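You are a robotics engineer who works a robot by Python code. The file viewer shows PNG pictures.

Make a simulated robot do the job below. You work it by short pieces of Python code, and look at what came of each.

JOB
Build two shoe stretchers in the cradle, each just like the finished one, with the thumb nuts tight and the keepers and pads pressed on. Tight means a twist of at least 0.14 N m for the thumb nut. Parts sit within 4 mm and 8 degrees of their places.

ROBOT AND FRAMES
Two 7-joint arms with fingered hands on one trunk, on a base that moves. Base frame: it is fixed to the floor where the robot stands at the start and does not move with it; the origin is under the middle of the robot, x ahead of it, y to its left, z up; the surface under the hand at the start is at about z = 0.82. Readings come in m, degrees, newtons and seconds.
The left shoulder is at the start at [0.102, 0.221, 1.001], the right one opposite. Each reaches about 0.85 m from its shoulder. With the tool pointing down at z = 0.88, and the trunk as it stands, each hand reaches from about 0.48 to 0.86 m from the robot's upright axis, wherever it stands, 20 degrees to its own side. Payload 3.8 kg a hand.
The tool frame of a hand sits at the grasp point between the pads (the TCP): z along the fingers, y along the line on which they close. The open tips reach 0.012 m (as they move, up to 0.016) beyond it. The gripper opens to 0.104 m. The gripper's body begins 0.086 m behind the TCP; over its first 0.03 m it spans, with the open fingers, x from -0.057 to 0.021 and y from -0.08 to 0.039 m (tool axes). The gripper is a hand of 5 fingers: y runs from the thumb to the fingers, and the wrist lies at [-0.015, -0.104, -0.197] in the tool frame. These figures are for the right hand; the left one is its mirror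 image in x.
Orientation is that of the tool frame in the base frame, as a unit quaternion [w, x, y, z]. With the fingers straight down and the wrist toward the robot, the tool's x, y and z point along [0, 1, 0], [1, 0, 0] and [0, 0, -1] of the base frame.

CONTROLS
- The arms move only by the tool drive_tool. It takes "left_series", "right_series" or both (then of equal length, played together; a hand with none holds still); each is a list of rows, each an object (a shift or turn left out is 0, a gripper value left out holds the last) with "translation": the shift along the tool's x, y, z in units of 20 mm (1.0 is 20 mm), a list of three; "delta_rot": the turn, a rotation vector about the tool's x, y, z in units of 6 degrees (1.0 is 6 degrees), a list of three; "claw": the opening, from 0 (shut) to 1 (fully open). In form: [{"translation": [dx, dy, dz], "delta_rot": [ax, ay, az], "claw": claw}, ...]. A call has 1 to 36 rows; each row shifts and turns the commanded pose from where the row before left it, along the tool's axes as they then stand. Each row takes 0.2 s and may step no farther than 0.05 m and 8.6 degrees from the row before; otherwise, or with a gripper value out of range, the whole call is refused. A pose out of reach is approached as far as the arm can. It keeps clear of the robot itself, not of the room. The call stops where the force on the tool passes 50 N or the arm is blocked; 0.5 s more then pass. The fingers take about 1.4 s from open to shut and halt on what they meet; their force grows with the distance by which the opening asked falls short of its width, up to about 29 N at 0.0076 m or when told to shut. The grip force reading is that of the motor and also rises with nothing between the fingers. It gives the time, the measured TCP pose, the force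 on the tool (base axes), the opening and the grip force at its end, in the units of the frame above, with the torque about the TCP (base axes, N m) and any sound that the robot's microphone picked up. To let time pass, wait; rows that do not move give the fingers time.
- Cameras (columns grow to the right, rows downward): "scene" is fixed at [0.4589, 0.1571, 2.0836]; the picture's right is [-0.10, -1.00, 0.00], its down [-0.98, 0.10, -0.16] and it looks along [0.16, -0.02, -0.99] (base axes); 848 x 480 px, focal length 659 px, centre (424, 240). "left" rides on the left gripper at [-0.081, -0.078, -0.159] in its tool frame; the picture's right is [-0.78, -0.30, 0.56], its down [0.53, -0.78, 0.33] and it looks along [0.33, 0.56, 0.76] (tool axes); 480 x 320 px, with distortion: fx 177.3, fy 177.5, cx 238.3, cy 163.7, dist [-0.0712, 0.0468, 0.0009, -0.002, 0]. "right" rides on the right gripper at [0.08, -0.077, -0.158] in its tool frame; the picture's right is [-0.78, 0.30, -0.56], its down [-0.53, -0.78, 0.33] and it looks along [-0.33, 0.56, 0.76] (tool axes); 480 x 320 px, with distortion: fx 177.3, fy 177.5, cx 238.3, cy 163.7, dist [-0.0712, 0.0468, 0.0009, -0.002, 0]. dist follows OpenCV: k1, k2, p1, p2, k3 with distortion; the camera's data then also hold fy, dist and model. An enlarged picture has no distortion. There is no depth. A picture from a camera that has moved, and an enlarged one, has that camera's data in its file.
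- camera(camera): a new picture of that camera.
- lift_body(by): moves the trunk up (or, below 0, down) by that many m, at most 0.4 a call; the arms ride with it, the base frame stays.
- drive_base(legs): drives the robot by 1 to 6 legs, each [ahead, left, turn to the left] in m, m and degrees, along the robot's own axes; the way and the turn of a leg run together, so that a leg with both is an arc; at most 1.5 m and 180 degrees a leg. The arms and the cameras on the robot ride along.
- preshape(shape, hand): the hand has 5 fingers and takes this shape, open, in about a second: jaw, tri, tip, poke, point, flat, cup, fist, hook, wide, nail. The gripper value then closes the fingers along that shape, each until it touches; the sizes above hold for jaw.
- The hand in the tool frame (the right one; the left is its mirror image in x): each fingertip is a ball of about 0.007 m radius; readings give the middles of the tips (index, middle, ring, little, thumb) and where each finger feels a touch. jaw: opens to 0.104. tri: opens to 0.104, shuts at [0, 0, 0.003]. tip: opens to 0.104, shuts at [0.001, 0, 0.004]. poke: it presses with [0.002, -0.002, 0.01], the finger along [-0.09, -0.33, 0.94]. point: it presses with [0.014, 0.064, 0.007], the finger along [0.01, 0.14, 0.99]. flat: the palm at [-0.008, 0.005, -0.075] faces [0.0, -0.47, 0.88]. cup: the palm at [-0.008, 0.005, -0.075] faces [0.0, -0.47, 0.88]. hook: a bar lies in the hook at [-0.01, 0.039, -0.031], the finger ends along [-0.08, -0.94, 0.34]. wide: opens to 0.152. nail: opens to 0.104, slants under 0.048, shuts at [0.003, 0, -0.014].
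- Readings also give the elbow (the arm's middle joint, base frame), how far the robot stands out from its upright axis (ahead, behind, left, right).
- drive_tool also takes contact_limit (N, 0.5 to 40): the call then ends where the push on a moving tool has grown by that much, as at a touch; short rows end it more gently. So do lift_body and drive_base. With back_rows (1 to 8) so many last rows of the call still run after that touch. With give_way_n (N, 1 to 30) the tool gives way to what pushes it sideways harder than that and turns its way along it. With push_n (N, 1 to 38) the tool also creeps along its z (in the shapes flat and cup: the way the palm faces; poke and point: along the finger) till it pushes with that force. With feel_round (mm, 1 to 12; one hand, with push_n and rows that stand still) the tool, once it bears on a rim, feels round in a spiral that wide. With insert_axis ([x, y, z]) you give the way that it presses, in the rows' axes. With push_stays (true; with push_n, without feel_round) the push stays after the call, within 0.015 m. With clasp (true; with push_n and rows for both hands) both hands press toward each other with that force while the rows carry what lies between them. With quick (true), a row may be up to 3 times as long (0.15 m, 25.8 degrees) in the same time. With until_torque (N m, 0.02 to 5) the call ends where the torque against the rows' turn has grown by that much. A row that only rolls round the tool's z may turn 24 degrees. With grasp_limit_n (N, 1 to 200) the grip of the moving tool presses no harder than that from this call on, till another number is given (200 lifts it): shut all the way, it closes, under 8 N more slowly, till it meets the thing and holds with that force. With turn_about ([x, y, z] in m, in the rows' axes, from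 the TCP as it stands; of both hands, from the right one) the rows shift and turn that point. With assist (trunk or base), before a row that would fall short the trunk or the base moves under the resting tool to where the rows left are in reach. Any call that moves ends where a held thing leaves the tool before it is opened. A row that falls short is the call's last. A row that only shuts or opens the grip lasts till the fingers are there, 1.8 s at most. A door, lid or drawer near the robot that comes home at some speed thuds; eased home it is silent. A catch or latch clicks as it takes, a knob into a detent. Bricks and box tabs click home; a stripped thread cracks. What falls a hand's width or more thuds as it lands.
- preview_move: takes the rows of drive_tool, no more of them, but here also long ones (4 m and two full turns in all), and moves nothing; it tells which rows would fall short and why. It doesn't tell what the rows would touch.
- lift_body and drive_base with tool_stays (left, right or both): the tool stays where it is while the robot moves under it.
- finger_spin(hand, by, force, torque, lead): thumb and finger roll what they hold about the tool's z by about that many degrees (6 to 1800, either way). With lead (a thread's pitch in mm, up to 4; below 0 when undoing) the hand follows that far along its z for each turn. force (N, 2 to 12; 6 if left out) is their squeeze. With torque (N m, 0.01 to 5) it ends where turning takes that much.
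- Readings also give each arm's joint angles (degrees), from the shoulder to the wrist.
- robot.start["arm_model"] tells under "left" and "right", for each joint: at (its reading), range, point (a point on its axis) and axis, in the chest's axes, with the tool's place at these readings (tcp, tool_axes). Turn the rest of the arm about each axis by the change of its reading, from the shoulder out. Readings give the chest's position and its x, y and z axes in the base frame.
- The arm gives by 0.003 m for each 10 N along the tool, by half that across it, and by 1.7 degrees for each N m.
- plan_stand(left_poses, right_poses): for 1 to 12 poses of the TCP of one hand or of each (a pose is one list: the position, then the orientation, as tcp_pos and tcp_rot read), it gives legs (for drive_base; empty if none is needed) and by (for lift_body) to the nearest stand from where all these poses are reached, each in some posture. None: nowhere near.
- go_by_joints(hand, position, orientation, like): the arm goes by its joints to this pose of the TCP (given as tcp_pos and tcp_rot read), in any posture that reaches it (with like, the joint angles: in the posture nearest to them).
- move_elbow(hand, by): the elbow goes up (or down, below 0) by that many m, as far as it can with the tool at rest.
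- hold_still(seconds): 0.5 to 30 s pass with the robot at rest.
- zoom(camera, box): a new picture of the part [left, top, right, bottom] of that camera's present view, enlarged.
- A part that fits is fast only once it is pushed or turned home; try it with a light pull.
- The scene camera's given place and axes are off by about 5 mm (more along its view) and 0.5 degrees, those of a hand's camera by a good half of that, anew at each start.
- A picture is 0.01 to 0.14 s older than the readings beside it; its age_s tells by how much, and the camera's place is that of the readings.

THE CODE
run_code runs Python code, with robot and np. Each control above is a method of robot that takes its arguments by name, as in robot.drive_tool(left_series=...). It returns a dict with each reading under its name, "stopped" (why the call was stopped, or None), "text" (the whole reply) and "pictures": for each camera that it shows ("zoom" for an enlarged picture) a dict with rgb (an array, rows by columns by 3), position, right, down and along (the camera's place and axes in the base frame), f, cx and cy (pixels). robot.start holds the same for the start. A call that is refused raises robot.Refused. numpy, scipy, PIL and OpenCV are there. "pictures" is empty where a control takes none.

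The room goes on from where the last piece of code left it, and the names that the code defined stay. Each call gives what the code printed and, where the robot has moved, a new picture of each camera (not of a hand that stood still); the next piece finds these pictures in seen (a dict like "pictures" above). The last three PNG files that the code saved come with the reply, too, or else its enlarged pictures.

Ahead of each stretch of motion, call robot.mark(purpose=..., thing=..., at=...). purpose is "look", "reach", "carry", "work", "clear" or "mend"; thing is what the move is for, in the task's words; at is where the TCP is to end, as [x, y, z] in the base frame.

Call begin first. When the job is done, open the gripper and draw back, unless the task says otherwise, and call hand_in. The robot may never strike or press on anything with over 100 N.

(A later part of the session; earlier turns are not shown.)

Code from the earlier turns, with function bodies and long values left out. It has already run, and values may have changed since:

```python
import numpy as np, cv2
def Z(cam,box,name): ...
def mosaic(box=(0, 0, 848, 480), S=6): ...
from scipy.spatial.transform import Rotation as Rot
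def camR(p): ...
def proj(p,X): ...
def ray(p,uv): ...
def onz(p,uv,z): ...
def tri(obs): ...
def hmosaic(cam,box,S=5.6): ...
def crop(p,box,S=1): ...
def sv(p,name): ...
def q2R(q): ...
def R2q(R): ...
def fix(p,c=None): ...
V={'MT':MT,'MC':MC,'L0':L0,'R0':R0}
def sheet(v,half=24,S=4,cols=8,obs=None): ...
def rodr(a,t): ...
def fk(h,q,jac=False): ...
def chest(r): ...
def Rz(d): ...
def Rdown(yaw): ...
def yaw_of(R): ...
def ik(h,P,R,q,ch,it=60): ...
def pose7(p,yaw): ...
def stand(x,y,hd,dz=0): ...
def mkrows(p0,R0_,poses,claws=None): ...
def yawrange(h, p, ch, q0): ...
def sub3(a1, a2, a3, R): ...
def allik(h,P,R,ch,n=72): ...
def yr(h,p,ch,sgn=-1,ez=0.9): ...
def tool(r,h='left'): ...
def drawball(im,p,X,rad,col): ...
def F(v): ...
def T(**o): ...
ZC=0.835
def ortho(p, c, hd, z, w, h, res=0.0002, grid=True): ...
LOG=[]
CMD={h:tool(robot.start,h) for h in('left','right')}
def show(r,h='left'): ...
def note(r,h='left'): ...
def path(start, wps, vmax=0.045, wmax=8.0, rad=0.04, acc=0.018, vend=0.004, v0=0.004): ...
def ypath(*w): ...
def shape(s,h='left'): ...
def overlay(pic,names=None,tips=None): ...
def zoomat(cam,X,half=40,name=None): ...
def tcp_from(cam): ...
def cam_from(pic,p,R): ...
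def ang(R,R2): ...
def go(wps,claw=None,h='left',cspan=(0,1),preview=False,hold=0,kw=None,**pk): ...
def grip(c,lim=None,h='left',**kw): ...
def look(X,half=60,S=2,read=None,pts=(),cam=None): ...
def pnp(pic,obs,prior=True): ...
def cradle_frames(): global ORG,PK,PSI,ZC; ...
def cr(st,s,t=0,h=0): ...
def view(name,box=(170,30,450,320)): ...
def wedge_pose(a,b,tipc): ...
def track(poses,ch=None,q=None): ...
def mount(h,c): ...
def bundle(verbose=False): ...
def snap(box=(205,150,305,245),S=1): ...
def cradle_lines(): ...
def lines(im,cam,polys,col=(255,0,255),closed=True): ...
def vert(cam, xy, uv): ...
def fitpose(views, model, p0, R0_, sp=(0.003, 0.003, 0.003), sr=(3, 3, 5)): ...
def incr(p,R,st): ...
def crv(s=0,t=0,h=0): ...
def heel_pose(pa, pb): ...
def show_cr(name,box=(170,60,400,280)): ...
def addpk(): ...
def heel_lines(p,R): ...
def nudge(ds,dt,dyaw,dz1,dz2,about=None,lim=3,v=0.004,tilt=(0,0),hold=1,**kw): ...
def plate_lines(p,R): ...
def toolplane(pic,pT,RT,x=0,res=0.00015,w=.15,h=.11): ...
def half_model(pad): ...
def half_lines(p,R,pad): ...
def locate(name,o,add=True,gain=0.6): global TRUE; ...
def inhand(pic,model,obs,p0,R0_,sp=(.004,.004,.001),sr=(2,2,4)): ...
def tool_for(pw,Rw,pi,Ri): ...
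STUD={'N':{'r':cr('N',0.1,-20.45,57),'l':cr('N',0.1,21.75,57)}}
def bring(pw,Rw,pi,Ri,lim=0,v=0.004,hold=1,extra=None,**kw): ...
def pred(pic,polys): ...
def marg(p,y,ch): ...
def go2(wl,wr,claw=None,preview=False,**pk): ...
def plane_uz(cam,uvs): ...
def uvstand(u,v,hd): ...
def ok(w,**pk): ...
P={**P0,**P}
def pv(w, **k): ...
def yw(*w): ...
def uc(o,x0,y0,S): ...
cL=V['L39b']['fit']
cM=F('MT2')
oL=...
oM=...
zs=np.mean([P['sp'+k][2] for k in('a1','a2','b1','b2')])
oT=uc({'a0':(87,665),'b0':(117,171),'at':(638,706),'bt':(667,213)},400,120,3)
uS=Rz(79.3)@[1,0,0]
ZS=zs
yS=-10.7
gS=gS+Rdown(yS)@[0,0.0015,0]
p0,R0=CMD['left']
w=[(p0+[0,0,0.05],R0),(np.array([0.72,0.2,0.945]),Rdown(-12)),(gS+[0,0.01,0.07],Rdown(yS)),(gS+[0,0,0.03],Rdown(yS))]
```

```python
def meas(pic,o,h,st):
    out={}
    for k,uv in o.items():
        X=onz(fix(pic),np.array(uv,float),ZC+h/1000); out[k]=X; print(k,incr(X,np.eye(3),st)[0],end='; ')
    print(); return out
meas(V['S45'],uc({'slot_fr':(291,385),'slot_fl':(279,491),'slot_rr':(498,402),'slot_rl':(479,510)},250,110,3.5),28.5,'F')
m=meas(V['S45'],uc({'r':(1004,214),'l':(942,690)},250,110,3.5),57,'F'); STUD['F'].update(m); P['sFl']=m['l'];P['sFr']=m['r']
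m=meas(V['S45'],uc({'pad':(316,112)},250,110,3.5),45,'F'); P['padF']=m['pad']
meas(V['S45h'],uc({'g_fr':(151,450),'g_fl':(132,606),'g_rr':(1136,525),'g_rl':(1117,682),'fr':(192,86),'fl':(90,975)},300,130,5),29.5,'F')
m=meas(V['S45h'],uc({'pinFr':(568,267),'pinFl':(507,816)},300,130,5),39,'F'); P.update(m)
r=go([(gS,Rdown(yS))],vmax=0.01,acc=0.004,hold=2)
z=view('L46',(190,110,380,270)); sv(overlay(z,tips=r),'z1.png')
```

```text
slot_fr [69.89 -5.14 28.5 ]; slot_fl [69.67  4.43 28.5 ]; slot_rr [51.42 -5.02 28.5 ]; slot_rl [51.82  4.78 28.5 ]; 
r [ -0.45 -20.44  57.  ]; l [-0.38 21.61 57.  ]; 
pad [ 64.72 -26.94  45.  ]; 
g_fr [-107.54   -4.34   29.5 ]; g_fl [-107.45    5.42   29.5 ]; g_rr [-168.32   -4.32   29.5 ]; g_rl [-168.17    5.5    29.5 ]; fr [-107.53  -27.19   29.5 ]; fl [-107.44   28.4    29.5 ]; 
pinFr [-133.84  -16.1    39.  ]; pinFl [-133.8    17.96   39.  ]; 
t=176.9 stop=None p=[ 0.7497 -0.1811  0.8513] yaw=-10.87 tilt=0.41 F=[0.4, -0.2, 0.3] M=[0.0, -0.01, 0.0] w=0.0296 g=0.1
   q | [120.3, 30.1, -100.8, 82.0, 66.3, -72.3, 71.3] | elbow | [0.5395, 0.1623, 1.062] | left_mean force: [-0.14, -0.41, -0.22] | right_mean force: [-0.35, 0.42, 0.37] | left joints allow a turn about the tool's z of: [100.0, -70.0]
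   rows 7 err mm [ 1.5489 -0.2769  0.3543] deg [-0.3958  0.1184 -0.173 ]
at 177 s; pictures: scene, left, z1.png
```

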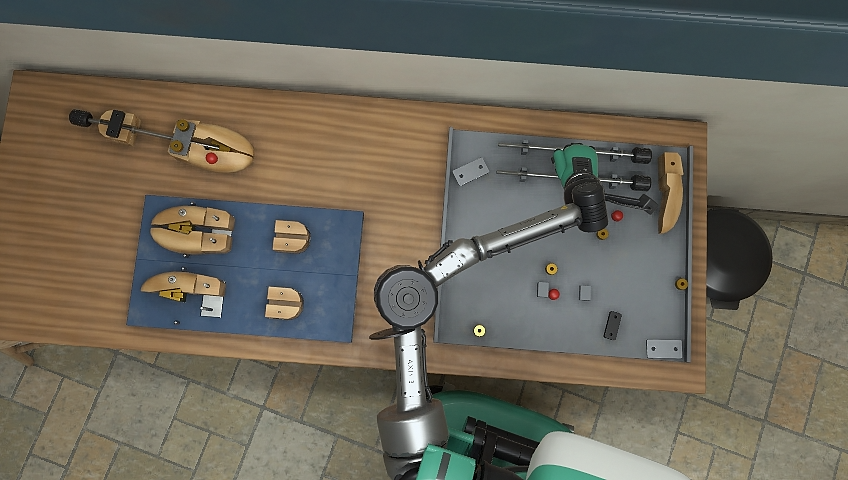

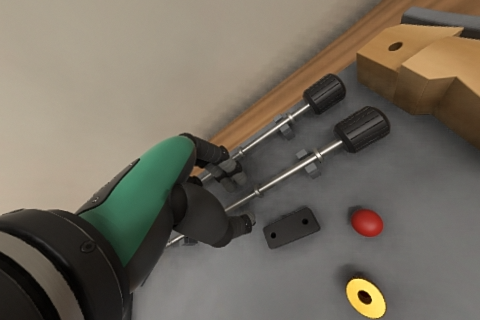

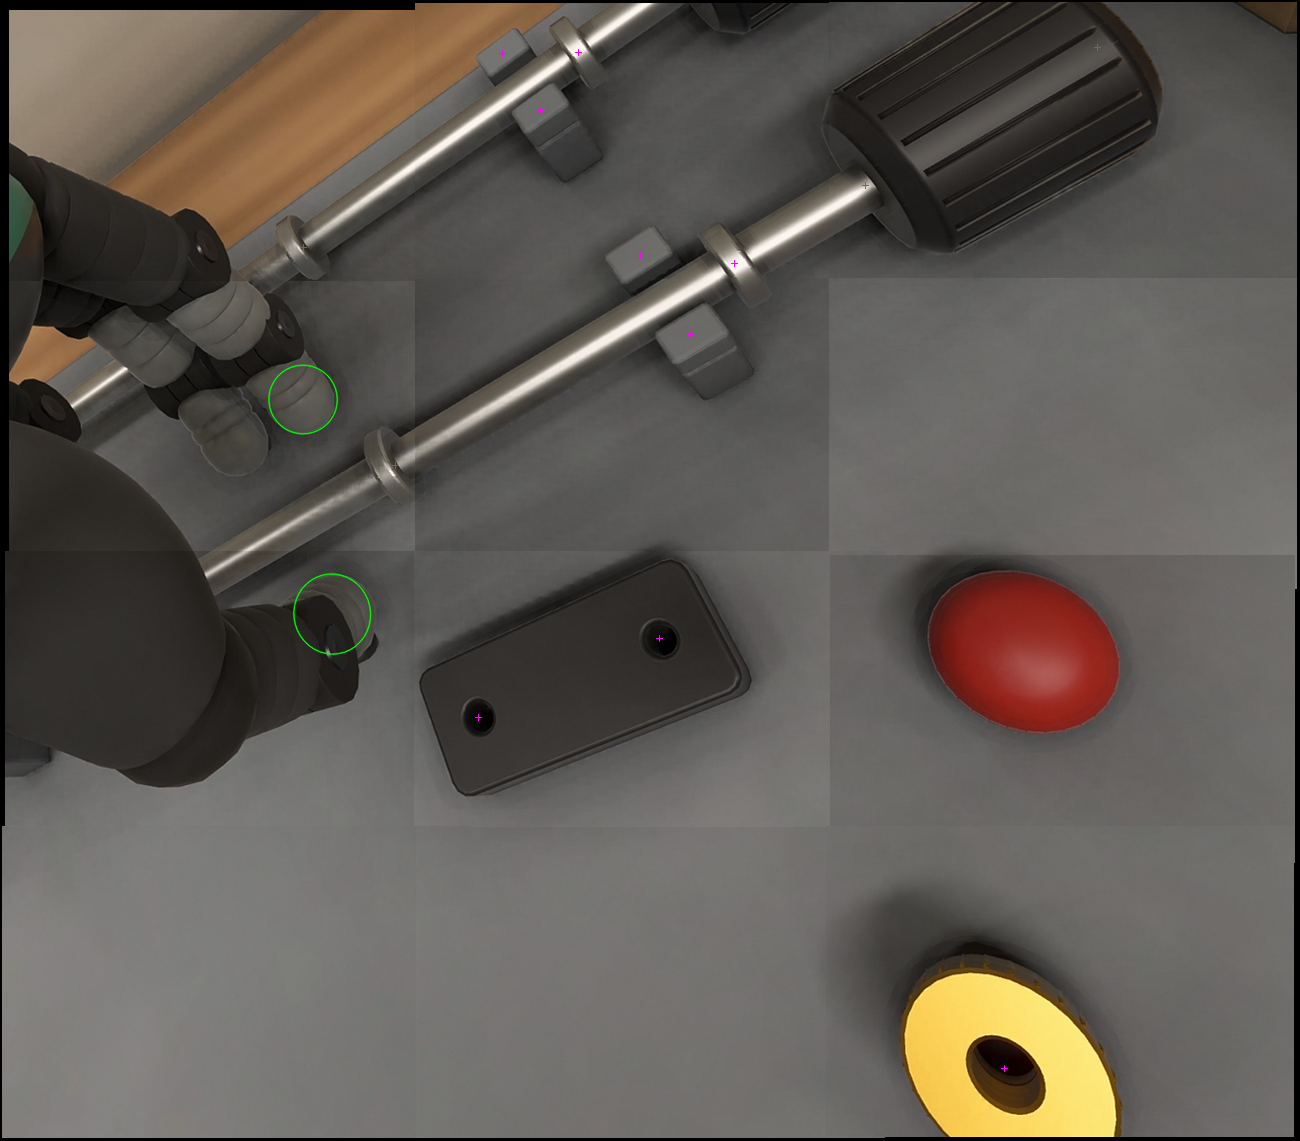

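```python
c=locate('L46',{'k1a':(478,717),'k1b':(660,638),'n3':(1006,1075),'spa1':(391,466),'spa2':(737,264),'spb1':(303,247),'spb2':(578,52),'spfa2':(691,334),'spfa1':(640,256),'spfb2':(541,110)},gain=0.7)
pT,RT=TRUE
for s in (-0.0089,0,0.0089): print('rod in tool',RT.T@(P['spa1']+uS*(0.022+s)-pT)*1000)
print(r['left_fingertips'])
```

```text
pnp res [-0.6, 2.0, -0.4, 2.3, 0.1, -1.1, 3.9, 0.0, -1.6, -0.9, 0.0, 0.2, 1.2, -0.2, 0.0, 1.2, 0.4, -1.0, -0.7, -0.6] d [0.3002 0.044  0.7414] [-0.0087 -0.0197 -0.0826]
  vision tcp [ 0.7483 -0.1809  0.8513] yaw -10.91 minus cmd [ 0.1675 -0.0807  0.3049] [-0.2376 -0.0413 -0.2059] minus reading [-1.3814  0.1963 -0.0494]
rod in tool [-8.8448 -1.6526  3.3118]
rod in tool [ 0.055  -1.6846  3.2767]
rod in tool [ 8.9549 -1.7165  3.2416]
[[-0.0086, 0.0205, 0.0043], [0.0091, 0.0214, 0.004], [0.0248, -0.0073, -0.0543], [0.0376, -0.0079, -0.062], [0.0004, -0.0219, 0.0029]]
at 177 s; pictures: none, as the robot has not moved
```

```python
r=grip(0.0,12)
tch=r['left_touch']
good=sum(1 for i in (0,1,4) if isinstance(tch[i],list))==3
if good:
    robot.mark(purpose='carry',thing='spindle',at=[float(v) for v in cr('F',-82,0,23)])
    pc,Rc=CMD['left']
    r=go([(pc+[0,0,0.014],Rc)],vmax=0.006,acc=0.003,hold=2)
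z=view('L47',(170,90,400,270)); sv(overlay(z,tips=r),'z1.png')
```

```text
t=178.8 stop=None p=[ 0.7501 -0.1812  0.8512] yaw=-10.87 tilt=0.41 F=[1.3, 0.3, 0.5] M=[-0.05, -0.01, -0.03] w=0.0038 g=12.2
   q | [120.4, 30.1, -100.8, 82.0, 66.3, -72.3, 71.3] | elbow | [0.5395, 0.1623, 1.062] | left_mean force: [0.47, -0.14, 0.04] | left_touch: [[-0.0081, 0.002, 0.004], [0.0081, 0.0021, 0.0039], -, -, [0.0001, -0.0062, 0.002]] | right_mean force: [-0.11, 0.0, 0.01] | left joints allow a turn about the tool's z of: [100.0, -70.0]
   tips [[-0.0083, 0.0065, 0.0045], [0.0094, 0.008, 0.0037], [0.0, -0.011, 0.0018]]
t=180.0 stop=None p=[ 0.7485 -0.1809  0.8658] yaw=-10.87 tilt=0.32 F=[-0.1, -0.4, -0.7] M=[0.02, -0.03, 0.04] w=0.0035 g=11.9
   q | [121.3, 30.0, -99.8, 81.6, 67.2, -73.6, 70.2] | elbow | [0.5362, 0.1668, 1.0651] | left_mean force: [-0.01, 0.23, -0.81] | left_touch: [[-0.0084, 0.0017, 0.0038], [0.0092, 0.0016, 0.0024], -, -, [0.0003, -0.0059, 0.0029]] | right_mean force: [-0.11, -0.49, 0.22] | left joints allow a turn about the tool's z of: [100.0, -70.0]
   rows 5 err mm [ 0.2317 -0.0205  0.6409] deg [-0.1563  0.0593 -0.029 ]
at 180 s; pictures: scene, left, z1.png
```

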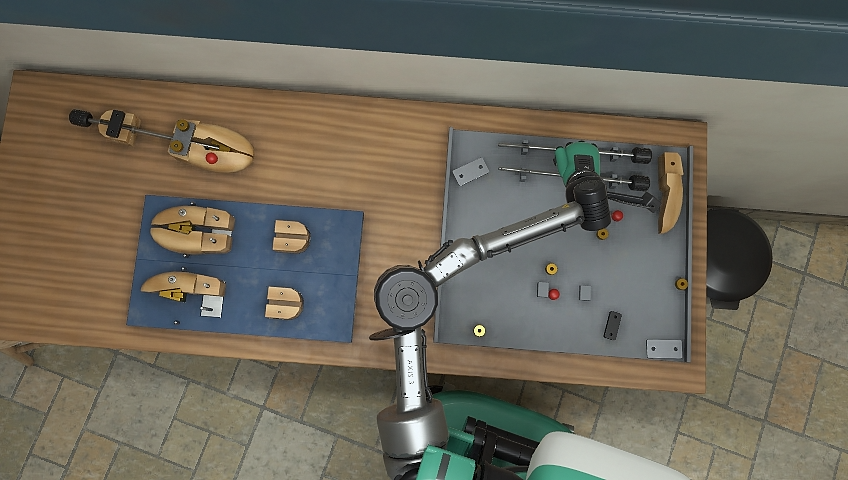

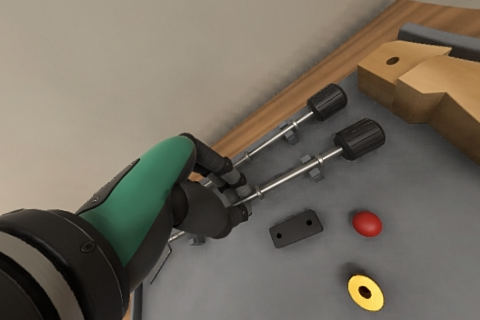

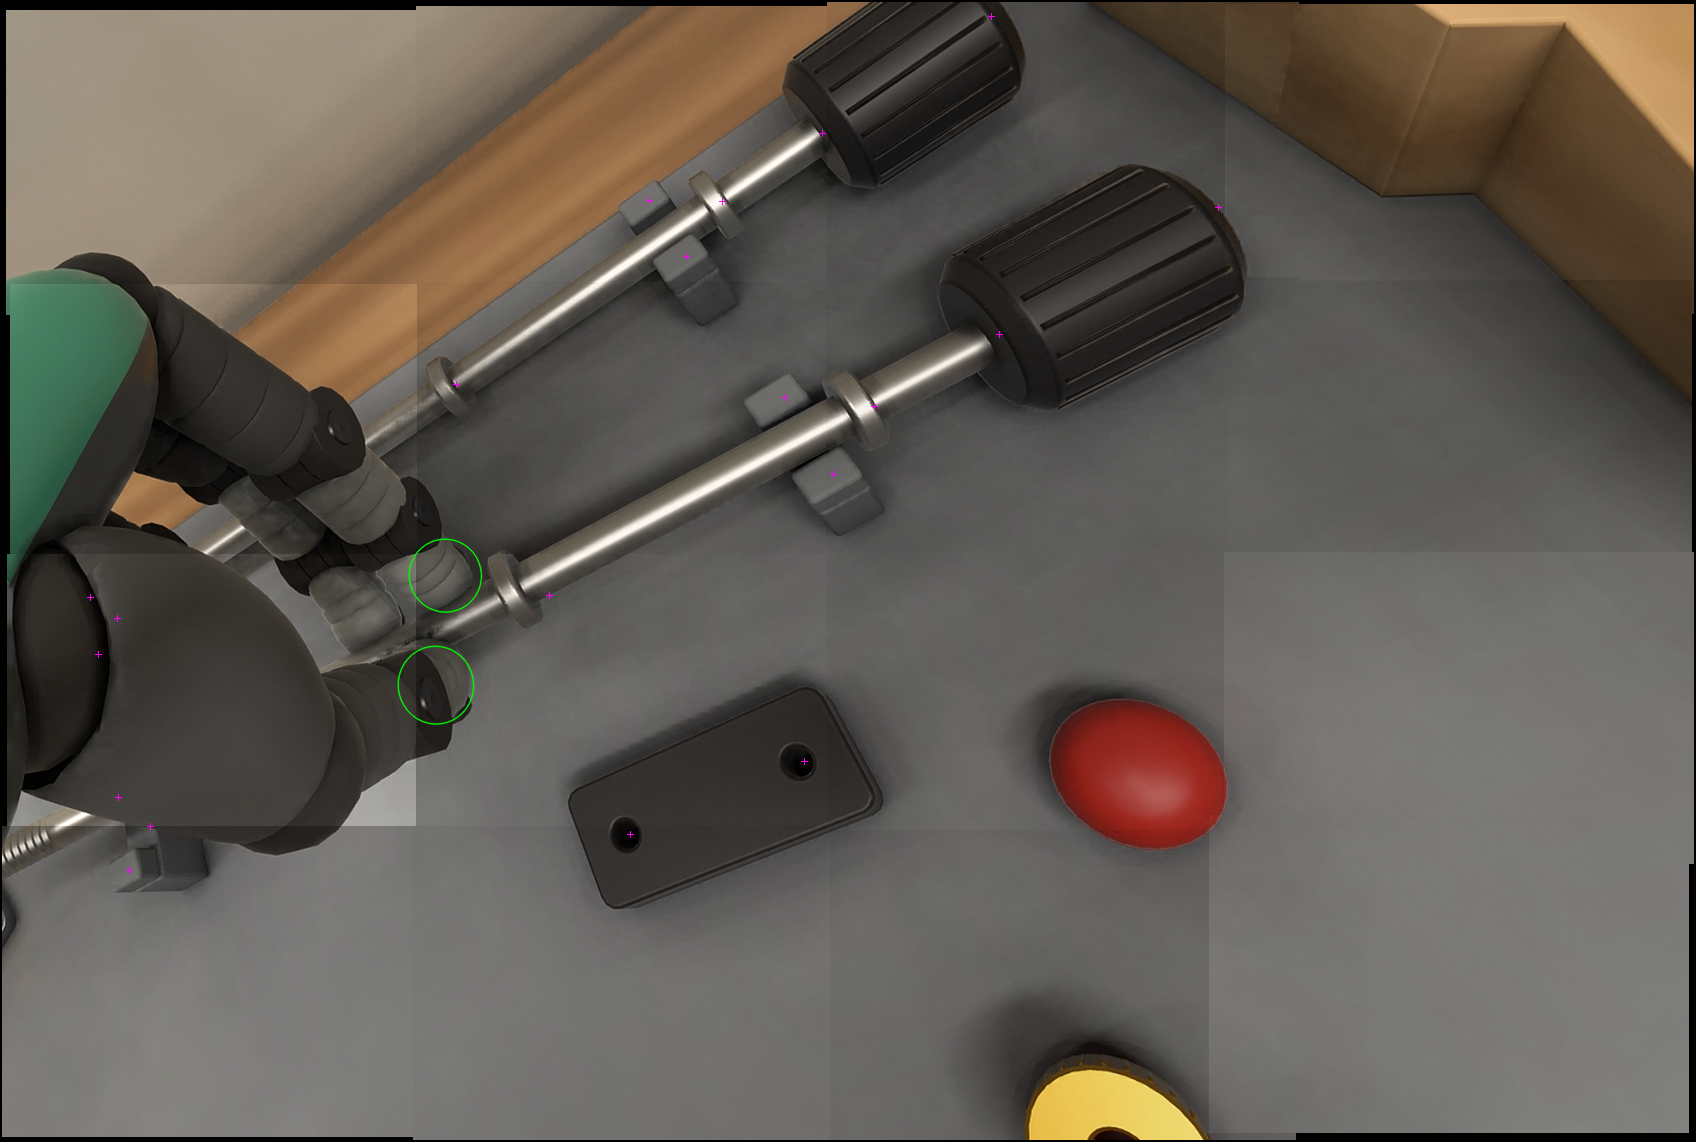

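```python
SPM={'c1':(0,0,0),'c2':(-68.1,0,0),'tip':(171.6,0,0),'th':(112.2,0,0),'k':(-90.2,0,0)}
def sp_lines(p,R):
    t=np.linspace(0,2*np.pi,24); ring=lambda s,r_:p+np.c_[s+0*t,r_*np.cos(t),r_*np.sin(t)]/1000@R.T
    return [ring(2,7),ring(-2,7),ring(-66.1,7),ring(-70.1,7),ring(171.6,3.5),ring(112.2,3.8),ring(-94,15),ring(-121,15),[p+R@[-.125,0,0],p+R@[.1716,0,0]]]
c=locate('L47',{'k1a':(625,835),'k1b':(797,762),'spb1':(451,386),'spb2':(718,204),'spfa2':(827,476),'spfa1':(778,400),'spfb2':(682,258),'spfb1':(646,203)},gain=0.7)
V['S47']=zoomat('scene',P['spa1'],100); sv(V['S47'],'z2.png'); sv(crop(V['S47'],(20,150,200,280),6),'z3.png')
ph,Rh=fitpose([(c,{'c1':(515,590),'c2':(856,410)})],SPM,P['spa1']+[0,0,0.012],Rz(79.3),sp=(.002,.002,.005),sr=(10,10,2))
print(ph,np.degrees(Rot.from_matrix(Rz(-79.3)@Rh).as_rotvec()),'rear fork',ph+Rh@[-.057,0,0],'knob',ph+Rh@[-.121,0,0])
sv(lines(V['L47']['rgb'].copy(),c,sp_lines(ph,Rh),(0,255,0)),'z1.png')
```

```text
pnp res [-0.4, 0.2, 0.4, -0.1, 1.5, -0.0, 0.0, -0.2, 0.1, 0.3, 0.4, -0.5, -0.6, 0.6, -1.4, -0.2] d [ 0.7838 -0.2776 -0.473 ] [-0.0141  0.0255 -0.0659]
  vision tcp [ 0.7482 -0.1805  0.8657] yaw -10.84 minus cmd [-0.0412  0.4246  0.4982] [-0.0852  0.0156  0.0071] minus reading [-0.2729  0.4451 -0.1427]
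fit res [-0.0, -0.0, 0.1, -0.0]
  shift [ 0.0074  1.4953 -1.7505] turn [ 6.4437 -1.3002  0.1257] sd [0.88 0.48 1.75] [3.7  9.89 1.57]
[ 0.7426 -0.2007  0.8582] [-0.0812 -6.5731  0.1257] rear fork [ 0.7322 -0.2563  0.8517] knob [ 0.7206 -0.3188  0.8444]
at 180 s; pictures: z2.png, z3.png, z1.png
```

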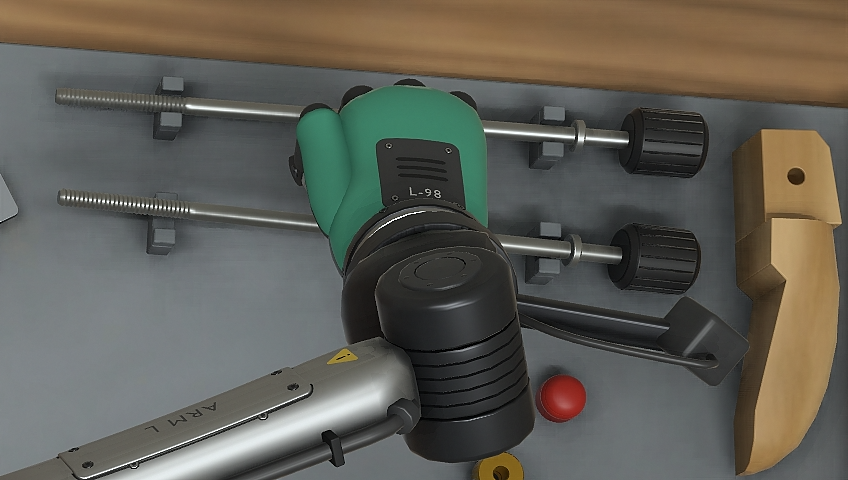

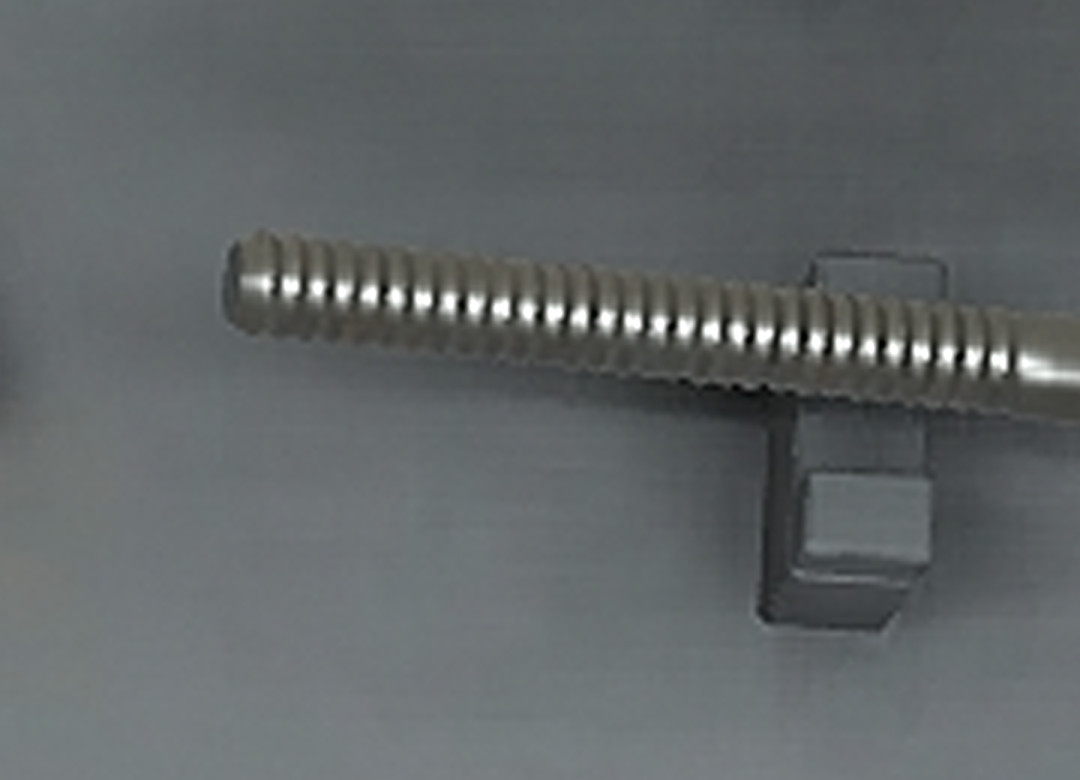

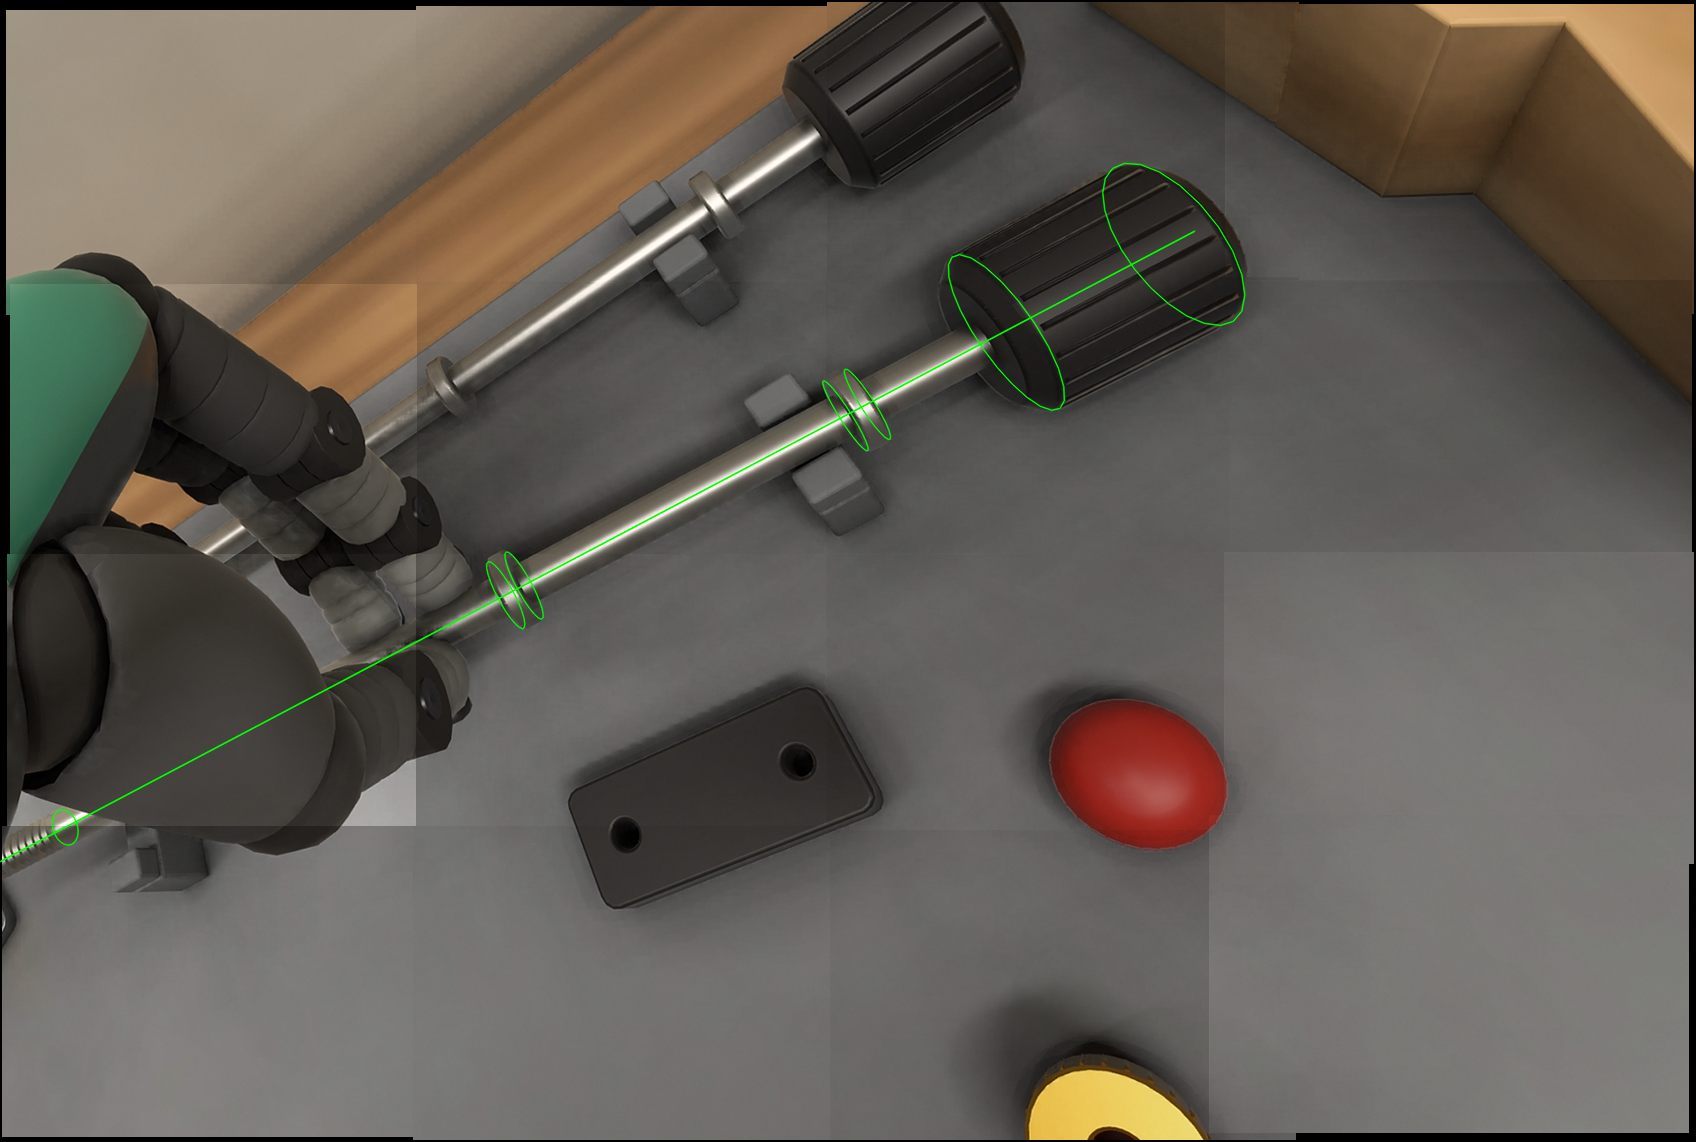

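```python
cS=fix(V['S47'])
sv(crop(V['S47'],(500,90,740,310),5),'z2.png')
oS={**uc({'tip':(238,283),'th':(1015,366)},20,150,6),'c2':(573,249)}
ph,Rh=fitpose([(c,{'c1':(515,590),'c2':(856,410)}),(cS,oS)],SPM,ph,Rh,sp=(.002,.002,.005),sr=(10,10,2))
print(ph,np.degrees(Rot.from_matrix(Rz(-79.3)@Rh).as_rotvec()),'rear fork',ph+Rh@[-.057,0,0],'knob',ph+Rh@[-.121,0,0], 'in tool',TRUE[1].T@(ph+Rh@[.022,0,0]-TRUE[0])*1000)
print('far spindle check',proj(cS,P['spb0']),proj(cS,P['spb2']))
sv(lines(crop(V['L47'],(750,100,1300,500),3)['rgb'],crop(c,(750,100,1300,500),3),sp_lines(ph,Rh),(0,255,0)),'z1.png')
r=robot.hold_still(seconds=1.0) if False else None
print([ (l['clock'],l.get('left_mean force'),l['left_moment']) for l in LOG[-4:]])
```

```text
fit res [-0.3, -0.6, 0.4, -0.3, -0.2, 0.4, -0.2, 0.0, -1.7, 1.7]
  shift [-0.4    -0.3034  1.0607] turn [ 1.3877 -1.7131  0.4441] sd [0.26 0.12 0.57] [1.55 8.35 1.11]
[ 0.7422 -0.201   0.8593] [-1.4821 -8.2532  0.6501] rear fork [ 0.7325 -0.2565  0.8511] knob [ 0.7215 -0.3189  0.8419] in tool [ 0.5011 -2.4076  3.2169]
far spindle check [55.8604 95.8881] [577.7626 136.188 ]
[(175.4, [-0.37, -0.02, -0.38], [-0.02, 0.01, -0.01]), (176.9, [-0.14, -0.41, -0.22], [0.0, -0.01, 0.0]), (178.8, [0.47, -0.14, 0.04], [-0.05, -0.01, -0.03]), (180.0, [-0.01, 0.23, -0.81], [0.02, -0.03, 0.04])]
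at 180 s; pictures: z2.png, z1.png
```

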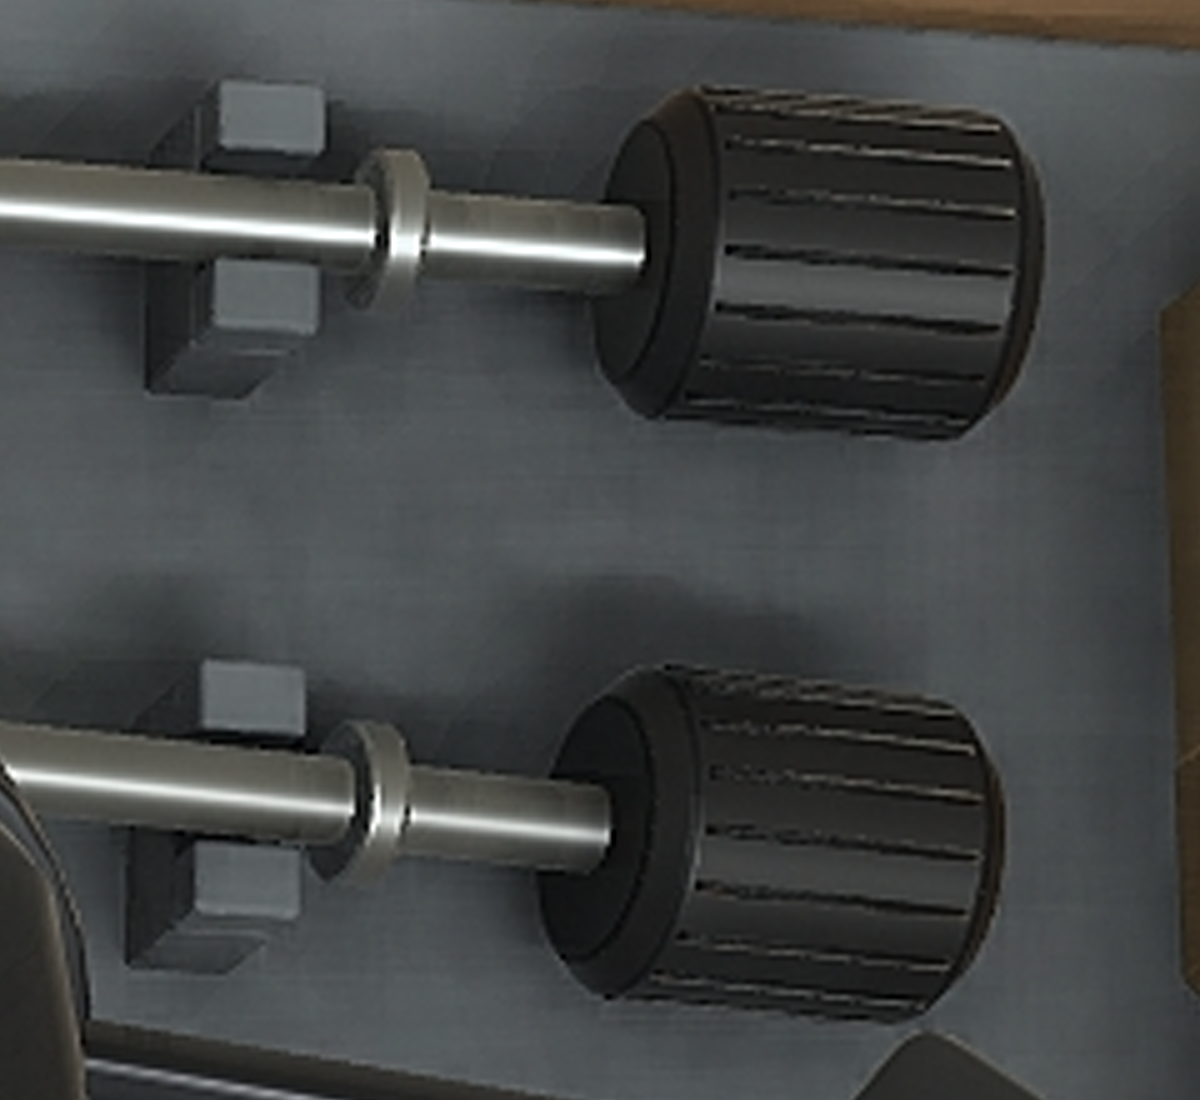

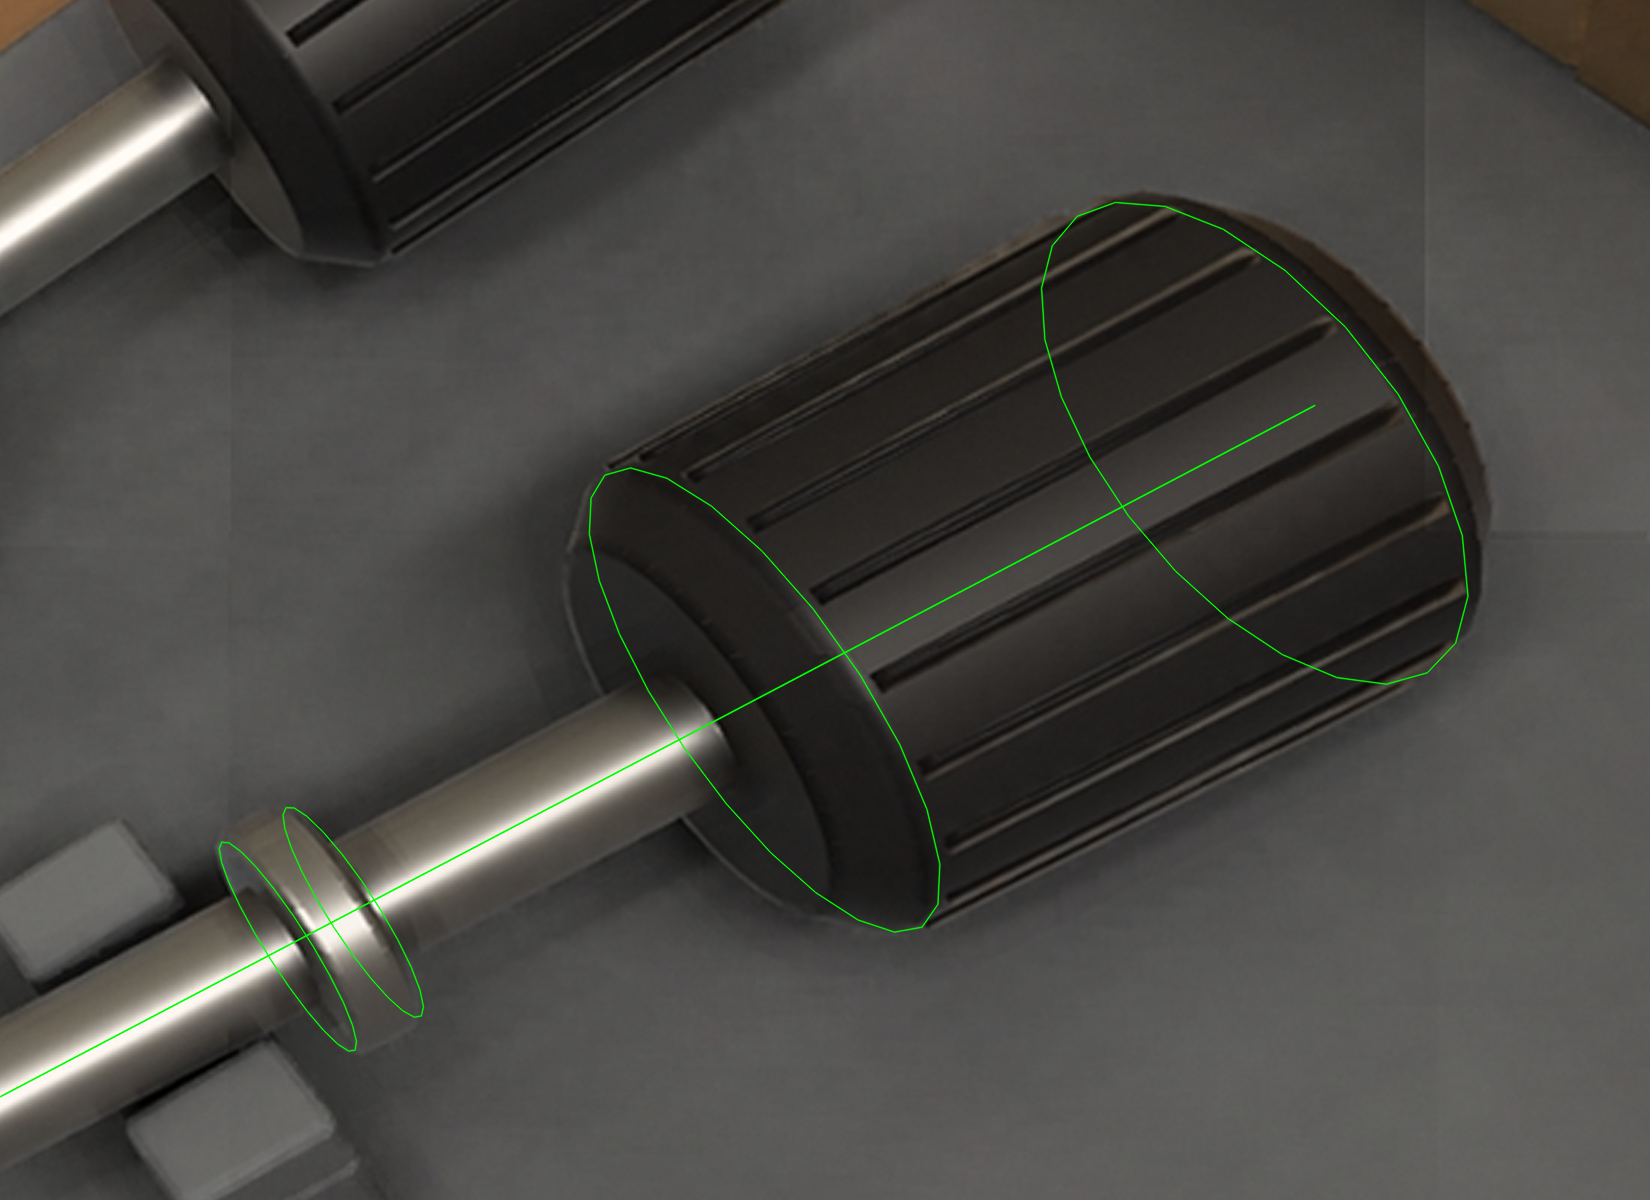

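```python
q=robot.zoom(camera='left',box=[200,150,281,204]); print(q.keys()); print(q['text'][:600])
q=robot.camera(camera='left'); print(q.keys()); print(q['text'][:900])
print(LOG[-2]['left_fingertips'],LOG[-1]['left_fingertips'])
```

```text
dict_keys(['stopped', 'text', '5.88 times; it has an f, cx and cy of its own', 'pictures'])
5.88 times; it has an f, cx and cy of its own
dict_keys(['stopped', 'text', 'taken', 'pictures'])
taken
[[-0.0083, 0.0065, 0.0045], [0.0094, 0.008, 0.0037], [0.0243, -0.0075, -0.0609], [0.0348, -0.0086, -0.0658], [0.0, -0.011, 0.0018]] [[-0.0089, 0.0064, 0.0035], [0.0089, 0.0065, 0.0038], [0.0247, -0.004, -0.0664], [0.0367, -0.0045, -0.0711], [0.0003, -0.0123, 0.0025]]
at 180 s; pictures: 972_zoom.png
```

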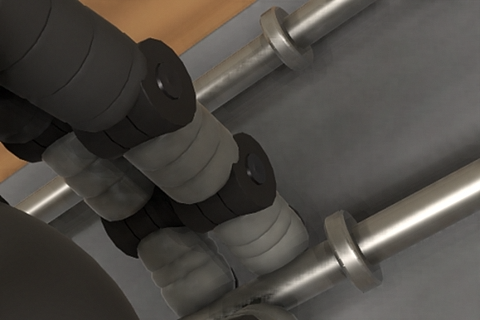

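```python
r=grip(0.0,22)
pc,Rc=CMD['left']
def pitch(deg,hd=79.3): return Rot.from_rotvec(np.radians(deg)*(Rz(hd)@[0,1,0])).as_matrix()   # + = toe end down
r=go([(pc+[0,0,-0.004],pitch(7)@Rc)],vmax=0.006,wmax=2.0,acc=0.003,hold=4)
z=view('L48',(170,90,400,270)); sv(overlay(z,tips=r),'z1.png')
V['S48']=zoomat('scene',P['spa1'],100); sv(V['S48'],'z2.png')
```

```text
t=180.7 stop=None p=[ 0.7482 -0.1813  0.8659] yaw=-10.87 tilt=0.36 F=[-0.7, -0.5, -1.1] M=[0.0, -0.01, -0.05] w=0.003 g=21.8
   q | [121.3, 30.0, -99.8, 81.6, 67.2, -73.5, 70.3] | elbow | [0.5362, 0.1668, 1.0651] | left_mean force: [-0.27, 0.19, -0.31] | left_touch: [[-0.0078, 0.0017, 0.0046], [0.0127, 0.0011, 0.0026], -, -, [0.0012, -0.0063, 0.003]] | right_mean force: [0.08, -0.2, 0.0] | left joints allow a turn about the tool's z of: [100.0, -70.0]
   tips [[-0.0066, 0.0058, 0.0038], [0.0134, 0.0053, 0.0033], [0.0013, -0.0109, 0.0021]]
t=182.8 stop=None p=[ 0.7481 -0.1816  0.8632] yaw=-10.83 tilt=7.27 F=[1.2, 0.0, 2.5] M=[0.02, 0.03, -0.01] w=0.0001 g=5.1
   q | [119.3, 34.3, -97.7, 84.7, 67.3, -68.8, 72.7] | elbow | [0.539, 0.1899, 1.0547] | left_mean force: [0.5, 0.14, 2.99] | left_touch: [-, [0.0069, -0.0007, 0.0077], -, -, [0.0002, -0.003, 0.0058]] | right_mean force: [-0.12, -0.07, 0.01] | left joints allow a turn about the tool's z of: [110.0, -80.0]
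   rows 8 err mm [-0.1394 -1.0177  1.6922] deg [0.004  0.2882 0.0024]
at 183 s; pictures: scene, left, z1.png, z2.png
```

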